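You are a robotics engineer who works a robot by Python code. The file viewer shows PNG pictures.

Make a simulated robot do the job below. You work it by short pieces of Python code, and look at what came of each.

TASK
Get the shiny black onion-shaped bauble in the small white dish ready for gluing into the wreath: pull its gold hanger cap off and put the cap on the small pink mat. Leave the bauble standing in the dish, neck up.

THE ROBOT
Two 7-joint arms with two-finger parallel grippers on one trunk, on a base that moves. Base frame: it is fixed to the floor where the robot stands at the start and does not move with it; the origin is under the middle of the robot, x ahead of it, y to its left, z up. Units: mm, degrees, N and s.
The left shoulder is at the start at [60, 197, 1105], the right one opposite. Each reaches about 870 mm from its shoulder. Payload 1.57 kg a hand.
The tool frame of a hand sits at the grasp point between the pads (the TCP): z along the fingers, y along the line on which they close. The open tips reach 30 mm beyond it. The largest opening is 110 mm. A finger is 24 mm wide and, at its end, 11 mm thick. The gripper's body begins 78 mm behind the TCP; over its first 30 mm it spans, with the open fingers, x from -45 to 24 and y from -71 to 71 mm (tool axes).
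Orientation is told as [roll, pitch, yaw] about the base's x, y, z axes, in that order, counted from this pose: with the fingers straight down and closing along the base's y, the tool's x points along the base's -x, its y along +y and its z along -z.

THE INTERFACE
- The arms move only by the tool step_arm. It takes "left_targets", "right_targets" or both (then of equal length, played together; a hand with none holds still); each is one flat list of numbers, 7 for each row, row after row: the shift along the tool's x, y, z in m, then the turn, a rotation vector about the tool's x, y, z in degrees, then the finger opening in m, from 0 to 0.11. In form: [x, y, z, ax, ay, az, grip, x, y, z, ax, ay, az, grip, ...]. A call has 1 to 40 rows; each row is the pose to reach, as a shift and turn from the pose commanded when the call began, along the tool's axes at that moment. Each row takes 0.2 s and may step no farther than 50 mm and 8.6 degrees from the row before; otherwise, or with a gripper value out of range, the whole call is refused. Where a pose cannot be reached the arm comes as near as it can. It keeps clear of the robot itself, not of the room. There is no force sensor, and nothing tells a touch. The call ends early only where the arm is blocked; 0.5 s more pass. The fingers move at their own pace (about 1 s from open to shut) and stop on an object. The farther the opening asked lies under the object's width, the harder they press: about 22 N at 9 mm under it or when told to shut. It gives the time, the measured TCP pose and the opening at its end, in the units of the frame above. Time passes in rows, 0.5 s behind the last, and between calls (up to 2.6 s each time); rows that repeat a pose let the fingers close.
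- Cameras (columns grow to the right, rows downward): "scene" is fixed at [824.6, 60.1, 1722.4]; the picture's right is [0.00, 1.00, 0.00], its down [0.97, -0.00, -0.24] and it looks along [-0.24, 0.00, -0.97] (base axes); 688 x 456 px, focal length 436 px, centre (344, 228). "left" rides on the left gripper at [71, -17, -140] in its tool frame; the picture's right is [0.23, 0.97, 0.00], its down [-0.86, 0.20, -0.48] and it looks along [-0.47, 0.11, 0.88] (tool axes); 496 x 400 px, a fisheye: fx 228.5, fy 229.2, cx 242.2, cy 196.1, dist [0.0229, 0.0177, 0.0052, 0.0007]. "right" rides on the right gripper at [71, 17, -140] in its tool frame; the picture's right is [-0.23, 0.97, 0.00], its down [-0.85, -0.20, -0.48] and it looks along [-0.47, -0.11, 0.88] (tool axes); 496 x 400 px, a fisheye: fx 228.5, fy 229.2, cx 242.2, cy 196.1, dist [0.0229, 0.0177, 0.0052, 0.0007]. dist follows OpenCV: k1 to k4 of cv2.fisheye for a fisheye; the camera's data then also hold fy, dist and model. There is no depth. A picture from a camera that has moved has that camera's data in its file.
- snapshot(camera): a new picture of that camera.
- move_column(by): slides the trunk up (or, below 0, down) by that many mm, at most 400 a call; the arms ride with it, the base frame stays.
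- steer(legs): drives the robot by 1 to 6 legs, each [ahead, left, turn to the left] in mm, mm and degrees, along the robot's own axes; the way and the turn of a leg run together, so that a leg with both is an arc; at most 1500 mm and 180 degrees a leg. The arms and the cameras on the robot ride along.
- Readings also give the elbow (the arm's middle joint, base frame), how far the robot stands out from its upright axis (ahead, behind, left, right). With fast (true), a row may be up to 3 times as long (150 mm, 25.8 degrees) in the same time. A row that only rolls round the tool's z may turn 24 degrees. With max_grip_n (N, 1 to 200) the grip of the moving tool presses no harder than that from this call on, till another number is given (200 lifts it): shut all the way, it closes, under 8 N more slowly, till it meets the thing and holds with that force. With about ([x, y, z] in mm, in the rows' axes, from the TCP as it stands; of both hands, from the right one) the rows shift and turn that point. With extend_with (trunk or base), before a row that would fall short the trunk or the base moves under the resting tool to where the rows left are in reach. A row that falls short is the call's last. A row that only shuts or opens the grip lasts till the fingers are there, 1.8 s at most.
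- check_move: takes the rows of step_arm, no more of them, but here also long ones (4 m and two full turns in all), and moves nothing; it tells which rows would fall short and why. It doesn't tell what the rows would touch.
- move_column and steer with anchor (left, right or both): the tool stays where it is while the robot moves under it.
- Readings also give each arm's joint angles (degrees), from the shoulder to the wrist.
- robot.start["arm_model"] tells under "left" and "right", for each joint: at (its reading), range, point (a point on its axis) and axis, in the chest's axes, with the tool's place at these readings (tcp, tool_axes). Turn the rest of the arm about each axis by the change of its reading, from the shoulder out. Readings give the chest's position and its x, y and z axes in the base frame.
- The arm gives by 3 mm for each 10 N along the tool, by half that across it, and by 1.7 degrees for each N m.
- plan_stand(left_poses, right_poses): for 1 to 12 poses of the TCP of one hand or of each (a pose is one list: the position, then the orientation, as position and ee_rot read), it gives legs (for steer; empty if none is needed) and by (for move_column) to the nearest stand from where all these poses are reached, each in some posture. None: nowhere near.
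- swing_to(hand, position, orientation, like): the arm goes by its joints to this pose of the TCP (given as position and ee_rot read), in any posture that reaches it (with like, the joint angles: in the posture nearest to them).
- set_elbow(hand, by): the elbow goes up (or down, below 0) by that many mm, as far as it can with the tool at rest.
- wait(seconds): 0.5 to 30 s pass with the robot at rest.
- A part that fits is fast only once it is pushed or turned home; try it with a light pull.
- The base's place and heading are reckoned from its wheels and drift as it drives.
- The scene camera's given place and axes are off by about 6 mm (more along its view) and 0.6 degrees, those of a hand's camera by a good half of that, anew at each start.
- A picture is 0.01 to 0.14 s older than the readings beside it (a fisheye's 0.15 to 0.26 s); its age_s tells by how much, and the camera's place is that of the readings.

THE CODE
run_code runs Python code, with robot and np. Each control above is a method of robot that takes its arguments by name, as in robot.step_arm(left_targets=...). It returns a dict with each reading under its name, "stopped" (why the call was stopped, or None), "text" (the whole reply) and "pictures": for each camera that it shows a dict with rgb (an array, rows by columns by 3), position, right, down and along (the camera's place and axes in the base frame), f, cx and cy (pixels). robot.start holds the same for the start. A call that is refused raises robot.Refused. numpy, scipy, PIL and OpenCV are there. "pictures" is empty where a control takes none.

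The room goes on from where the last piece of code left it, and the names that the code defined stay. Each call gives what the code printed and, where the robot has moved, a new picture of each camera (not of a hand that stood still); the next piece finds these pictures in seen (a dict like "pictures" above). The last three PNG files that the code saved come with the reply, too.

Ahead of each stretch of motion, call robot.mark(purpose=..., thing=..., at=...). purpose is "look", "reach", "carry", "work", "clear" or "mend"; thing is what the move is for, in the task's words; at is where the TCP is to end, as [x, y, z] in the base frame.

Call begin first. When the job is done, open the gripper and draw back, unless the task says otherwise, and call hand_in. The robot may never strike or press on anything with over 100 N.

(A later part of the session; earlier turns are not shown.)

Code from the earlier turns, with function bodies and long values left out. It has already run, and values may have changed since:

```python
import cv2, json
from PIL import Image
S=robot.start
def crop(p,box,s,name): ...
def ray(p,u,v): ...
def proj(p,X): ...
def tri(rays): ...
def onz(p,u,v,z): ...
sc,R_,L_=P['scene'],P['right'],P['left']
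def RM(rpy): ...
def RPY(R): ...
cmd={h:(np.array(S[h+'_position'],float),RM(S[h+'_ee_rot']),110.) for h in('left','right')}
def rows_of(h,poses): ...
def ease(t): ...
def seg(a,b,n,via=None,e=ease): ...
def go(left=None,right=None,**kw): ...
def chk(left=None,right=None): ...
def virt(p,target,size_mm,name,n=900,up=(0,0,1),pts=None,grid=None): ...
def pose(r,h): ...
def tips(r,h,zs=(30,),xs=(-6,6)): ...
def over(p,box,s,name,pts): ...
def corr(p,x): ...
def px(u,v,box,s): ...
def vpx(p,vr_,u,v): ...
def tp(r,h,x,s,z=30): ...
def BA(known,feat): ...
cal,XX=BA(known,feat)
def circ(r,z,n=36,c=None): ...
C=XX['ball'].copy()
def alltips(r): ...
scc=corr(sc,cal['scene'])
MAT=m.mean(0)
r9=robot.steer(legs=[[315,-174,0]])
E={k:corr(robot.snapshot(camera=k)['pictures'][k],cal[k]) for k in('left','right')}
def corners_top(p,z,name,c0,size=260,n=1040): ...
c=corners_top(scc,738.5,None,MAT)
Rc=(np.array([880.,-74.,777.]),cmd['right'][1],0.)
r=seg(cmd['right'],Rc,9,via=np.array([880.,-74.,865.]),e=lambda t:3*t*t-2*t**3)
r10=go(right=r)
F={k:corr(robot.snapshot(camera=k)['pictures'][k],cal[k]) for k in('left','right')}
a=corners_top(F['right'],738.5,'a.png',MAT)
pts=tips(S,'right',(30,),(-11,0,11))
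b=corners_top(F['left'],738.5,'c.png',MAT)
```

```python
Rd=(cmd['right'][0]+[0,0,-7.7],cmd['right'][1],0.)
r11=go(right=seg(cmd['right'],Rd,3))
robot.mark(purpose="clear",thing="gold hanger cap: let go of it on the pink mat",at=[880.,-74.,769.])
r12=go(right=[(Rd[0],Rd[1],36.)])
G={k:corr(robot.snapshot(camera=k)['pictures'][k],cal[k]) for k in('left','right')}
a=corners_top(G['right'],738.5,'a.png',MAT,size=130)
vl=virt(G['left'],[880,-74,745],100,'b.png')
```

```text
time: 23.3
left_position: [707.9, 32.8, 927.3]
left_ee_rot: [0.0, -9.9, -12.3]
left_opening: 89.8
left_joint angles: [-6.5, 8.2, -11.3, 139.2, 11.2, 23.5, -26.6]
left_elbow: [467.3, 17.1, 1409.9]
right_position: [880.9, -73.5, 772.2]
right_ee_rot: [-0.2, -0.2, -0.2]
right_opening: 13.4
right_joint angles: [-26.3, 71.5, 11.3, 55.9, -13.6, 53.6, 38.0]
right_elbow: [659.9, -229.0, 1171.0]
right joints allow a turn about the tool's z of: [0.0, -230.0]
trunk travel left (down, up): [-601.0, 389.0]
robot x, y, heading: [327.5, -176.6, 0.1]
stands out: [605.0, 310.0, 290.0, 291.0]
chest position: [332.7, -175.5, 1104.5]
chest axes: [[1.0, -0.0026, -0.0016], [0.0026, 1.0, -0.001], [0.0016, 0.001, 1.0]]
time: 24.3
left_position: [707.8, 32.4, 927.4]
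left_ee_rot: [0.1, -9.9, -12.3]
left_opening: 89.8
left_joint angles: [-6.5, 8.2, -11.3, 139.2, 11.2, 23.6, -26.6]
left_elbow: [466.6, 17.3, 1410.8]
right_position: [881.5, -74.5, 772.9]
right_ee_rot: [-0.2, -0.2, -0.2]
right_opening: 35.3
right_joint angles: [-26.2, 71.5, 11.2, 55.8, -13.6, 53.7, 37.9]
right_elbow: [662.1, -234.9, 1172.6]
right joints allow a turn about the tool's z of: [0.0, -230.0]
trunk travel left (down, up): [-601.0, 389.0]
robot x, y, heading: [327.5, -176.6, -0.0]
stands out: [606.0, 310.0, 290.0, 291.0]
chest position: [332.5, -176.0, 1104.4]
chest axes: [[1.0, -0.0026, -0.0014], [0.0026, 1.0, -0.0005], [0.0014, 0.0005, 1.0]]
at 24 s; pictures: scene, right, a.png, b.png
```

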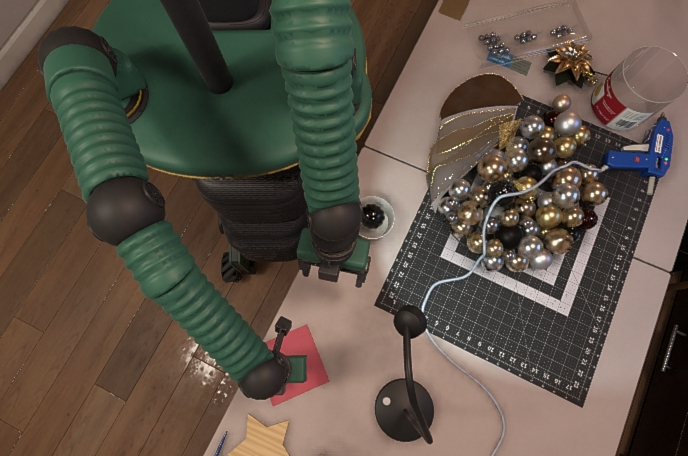

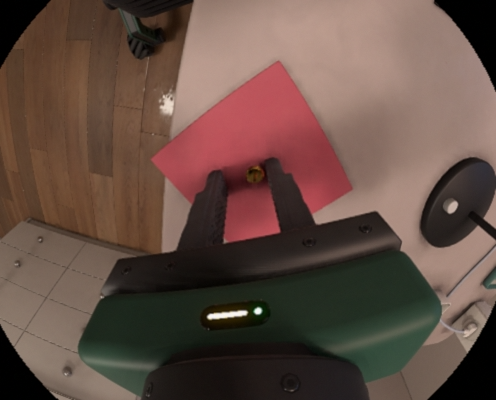

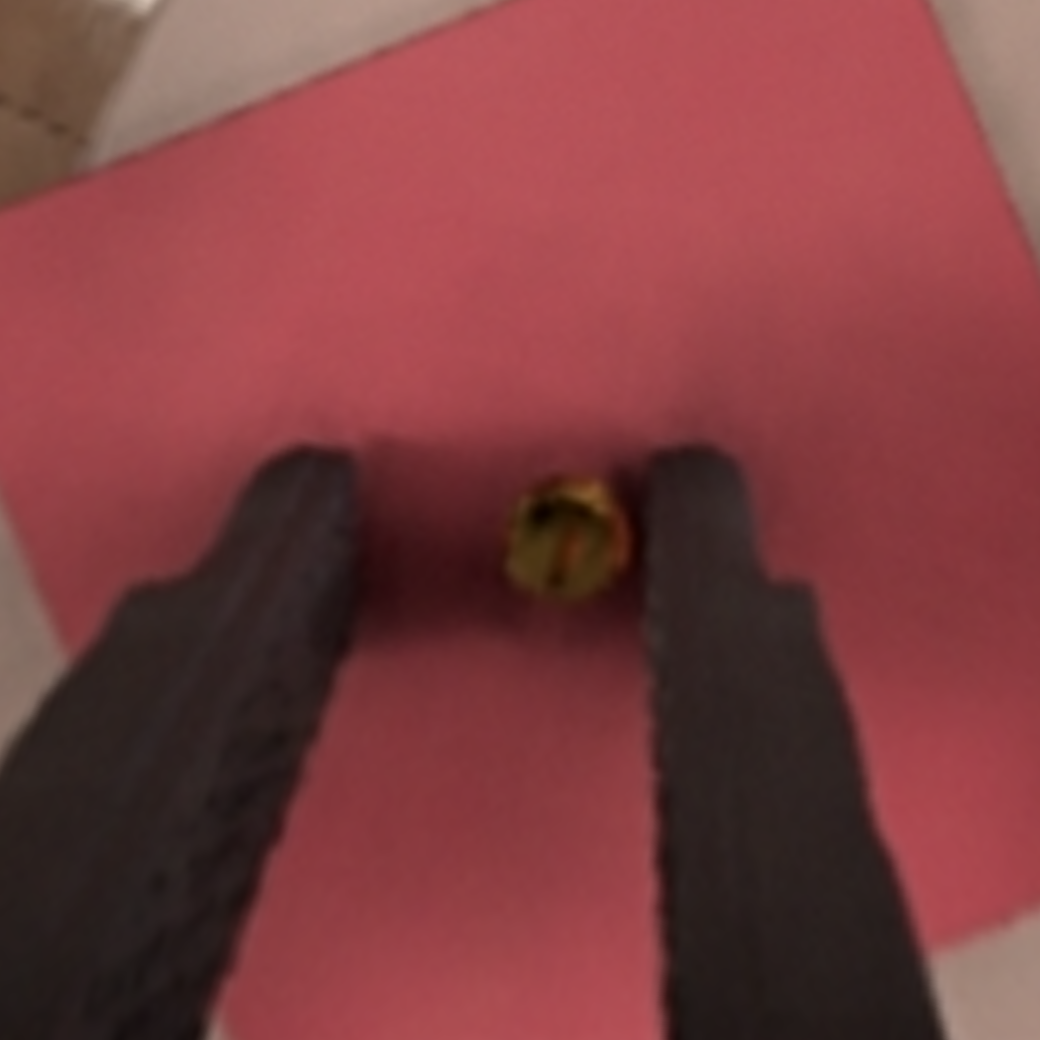

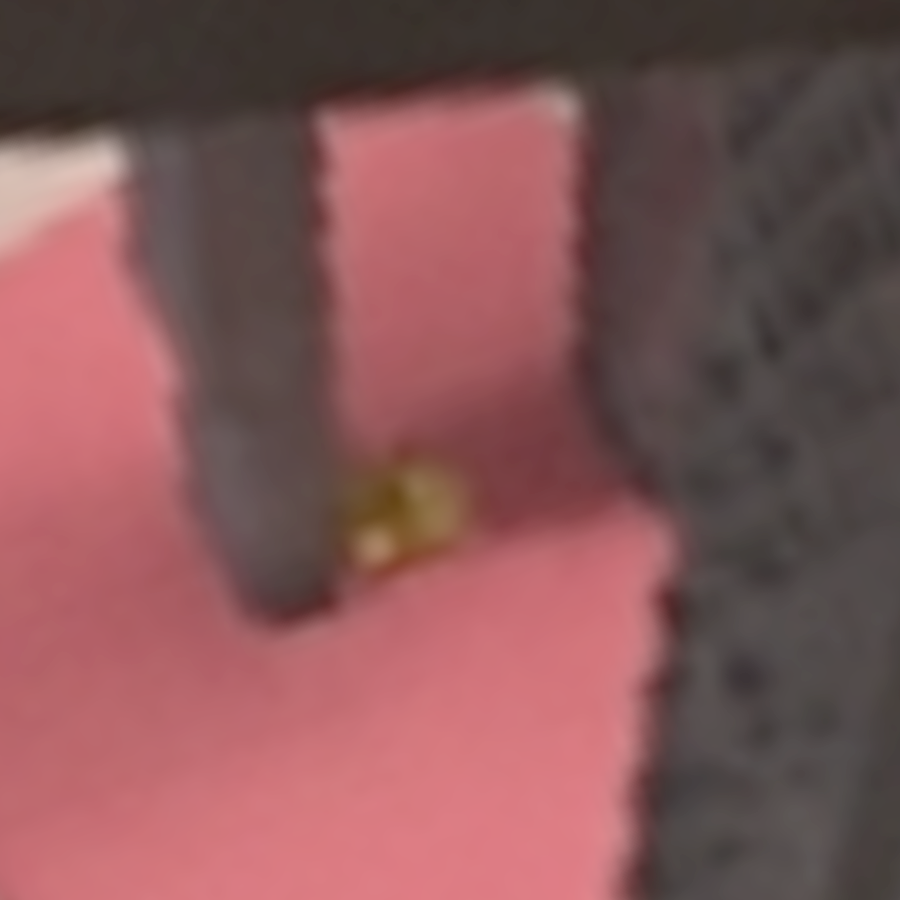

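```python
p0=cmd['right'][0]; Rq=cmd['right'][1]
Re=(p0+[-35,-35,130],Rq,70.)
robot.mark(purpose="clear",thing="gold hanger cap on the pink mat",at=[float(x) for x in Re[0]])
up=[(p0+[0,0,d],Rq,36.) for d in(6,18,36)]
r=up+seg(up[-1],Re,5,via=p0+[0,0,85],e=lambda t:t+0.6*t*t*(1-t))
r13=go(right=r)
H={k:robot.snapshot(camera=k)['pictures'][k] for k in('left','right','scene')}
a=corners_top(corr(H['right'],cal['right']),741,'a.png',MAT)
vl=virt(corr(H['left'],cal['left']),C,130,'b.png',up=(1,0,0))
im=np.hstack([np.asarray(sc['rgb'])[20:456,220:688],np.asarray(H['scene']['rgb'])[20:456,220:688]]).astype(np.uint8)
Image.fromarray(im).resize((im.shape[1]*2,im.shape[0]*2),Image.BICUBIC).save('c.png')
```

```text
time: 26.4
left_position: [708.1, 32.7, 927.3]
left_ee_rot: [0.0, -9.9, -12.3]
left_opening: 89.8
left_joint angles: [-6.5, 8.2, -11.3, 139.2, 11.2, 23.6, -26.6]
left_elbow: [466.6, 17.3, 1410.8]
right_position: [845.5, -110.1, 900.9]
right_ee_rot: [-0.2, -0.3, -0.2]
right_opening: 69.4
right_joint angles: [-22.4, 47.3, 12.4, 78.2, -11.4, 55.4, 37.3]
right_elbow: [616.6, -269.9, 1290.9]
right joints allow a turn about the tool's z of: [40.0, -240.0]
trunk travel left (down, up): [-601.0, 389.0]
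robot x, y, heading: [327.5, -176.6, 0.1]
stands out: [569.0, 310.0, 290.0, 291.0]
chest position: [333.0, -175.7, 1104.3]
chest axes: [[1.0, -0.0025, -0.0018], [0.0025, 1.0, -0.0008], [0.0019, 0.0008, 1.0]]
at 26 s; pictures: scene, right, a.png, b.png, c.png
```

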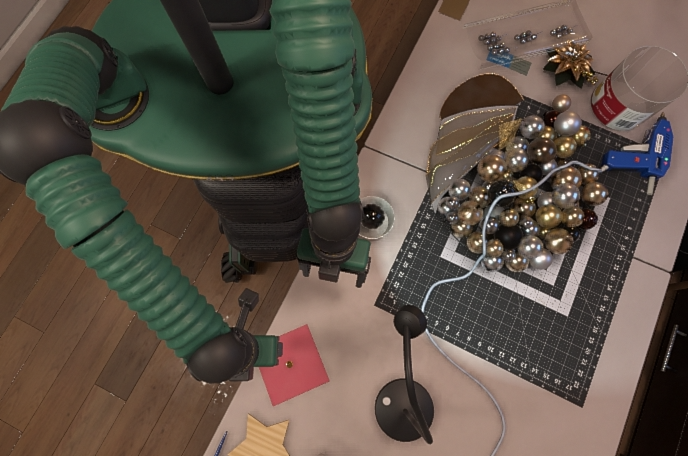

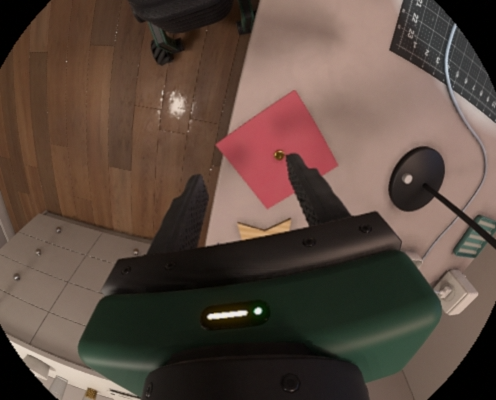

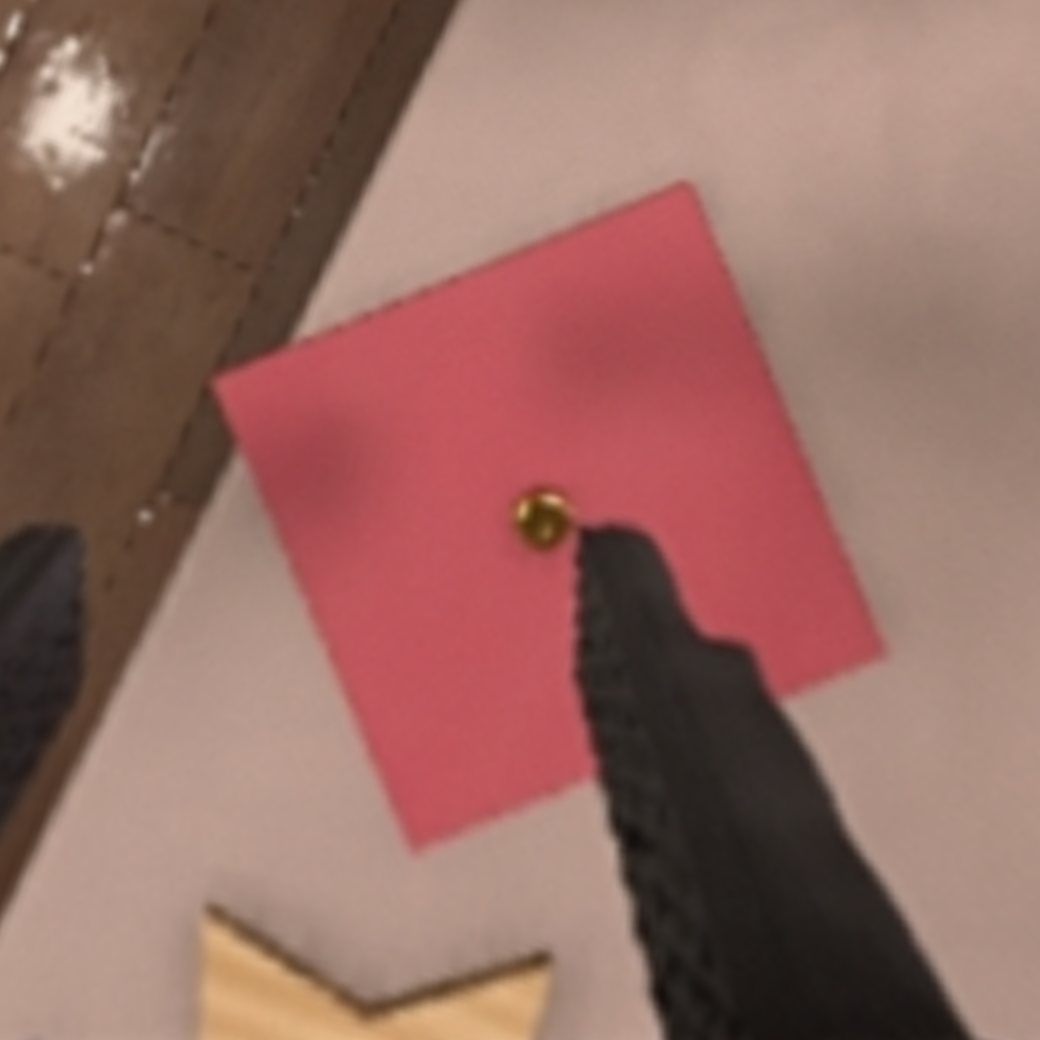

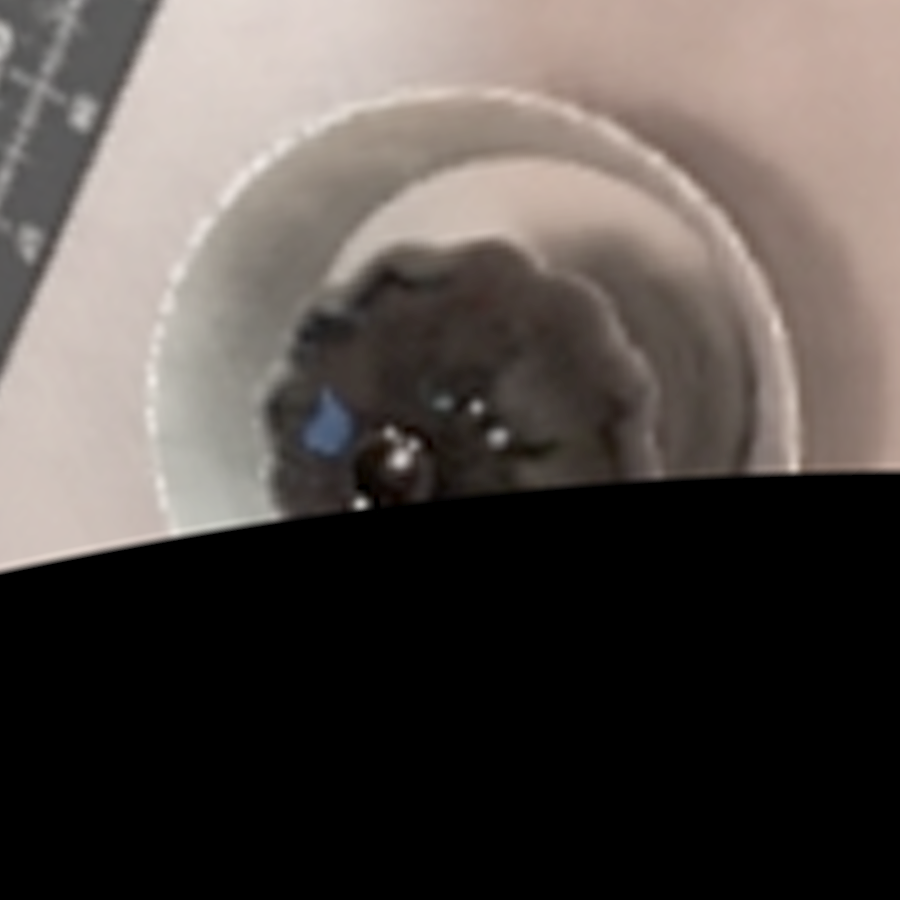

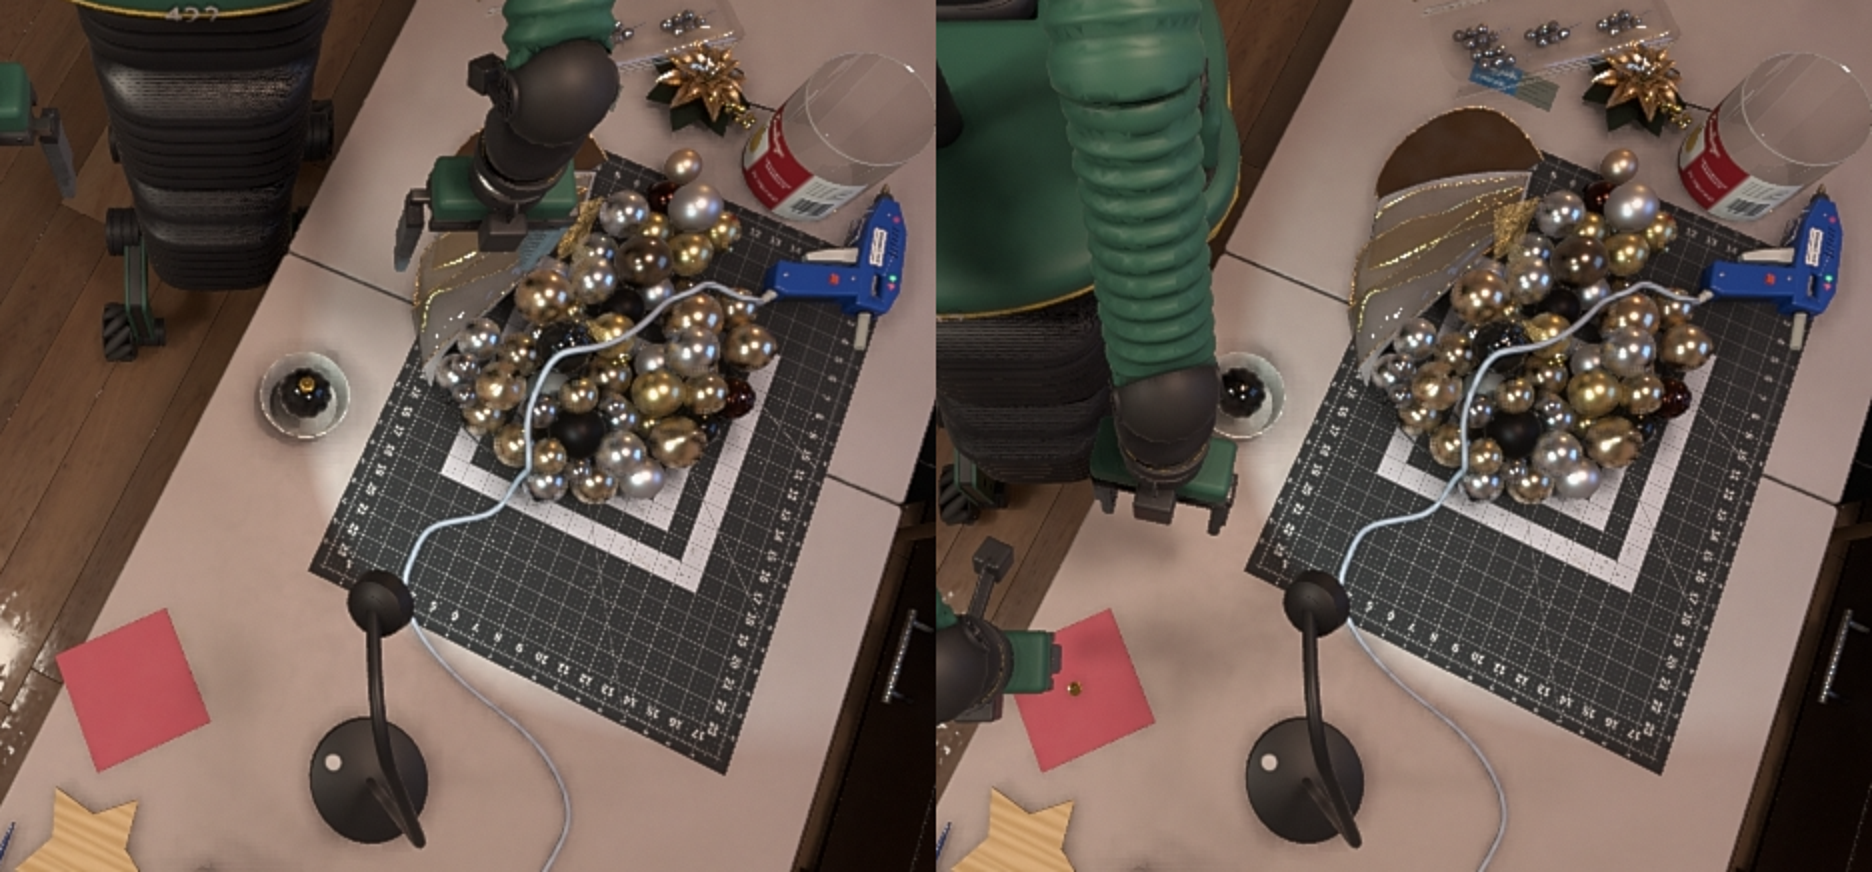

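```python
pl_=corr(H['left'],cal['left'])
pts=circ(29,C[2])+circ(6,817.5,10)+circ(50,779.5)
over(pl_,(280,0,380,60),10,'a.png',pts)
a=np.asarray(sc['rgb'])[192:242,348:398]; b=np.asarray(H['scene']['rgb'])[192:242,348:398]
im=(255*(np.hstack([a,b])/255.)**0.6).astype(np.uint8)
Image.fromarray(im).resize((1400,700),Image.BICUBIC).save('b.png')
```

```text
at 26 s; pictures: a.png, b.png
```

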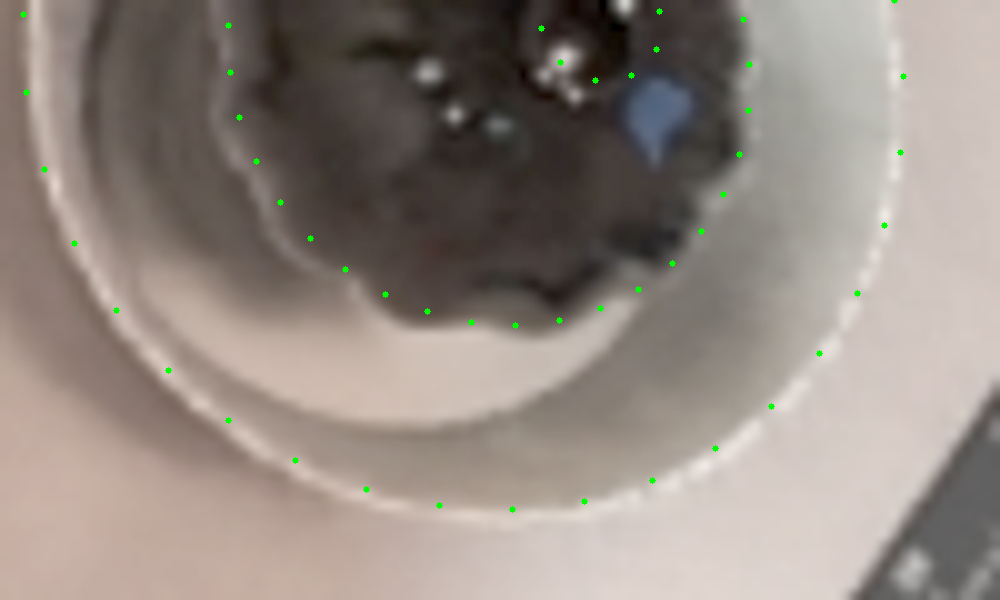

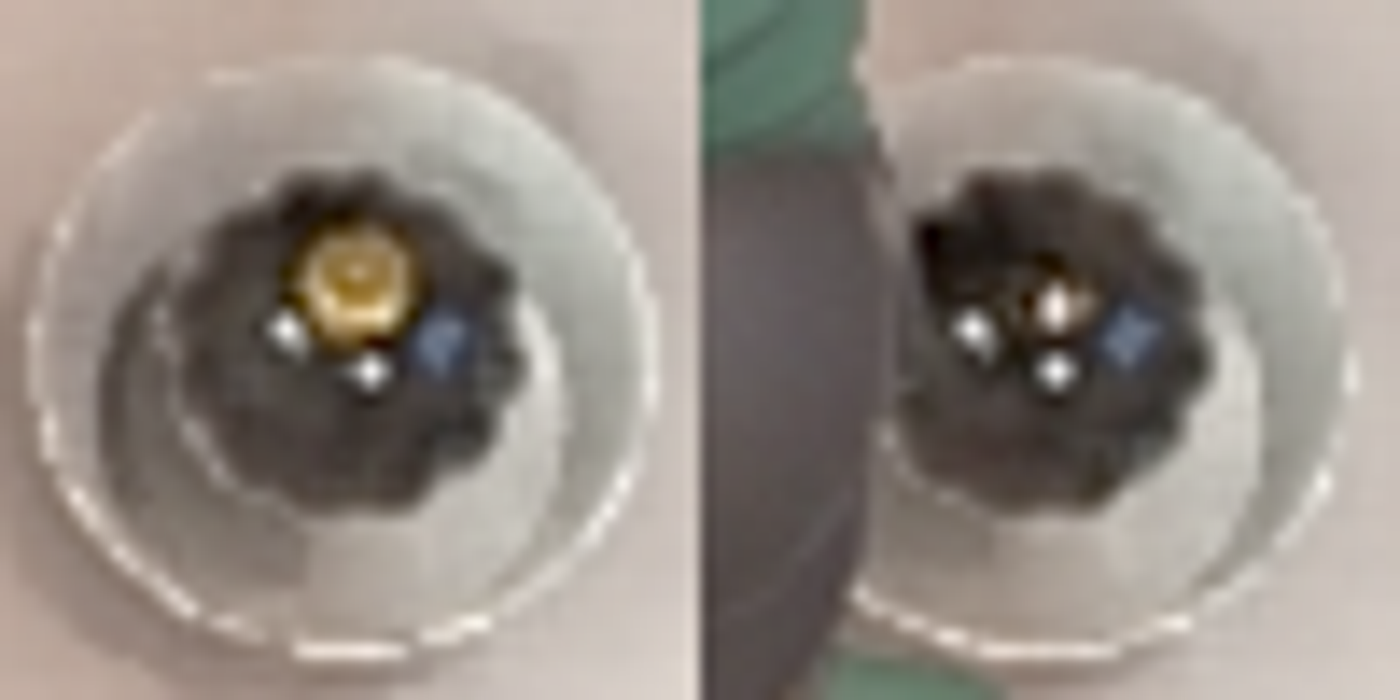

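Request:
hand_in()

```text
Handed in.
```

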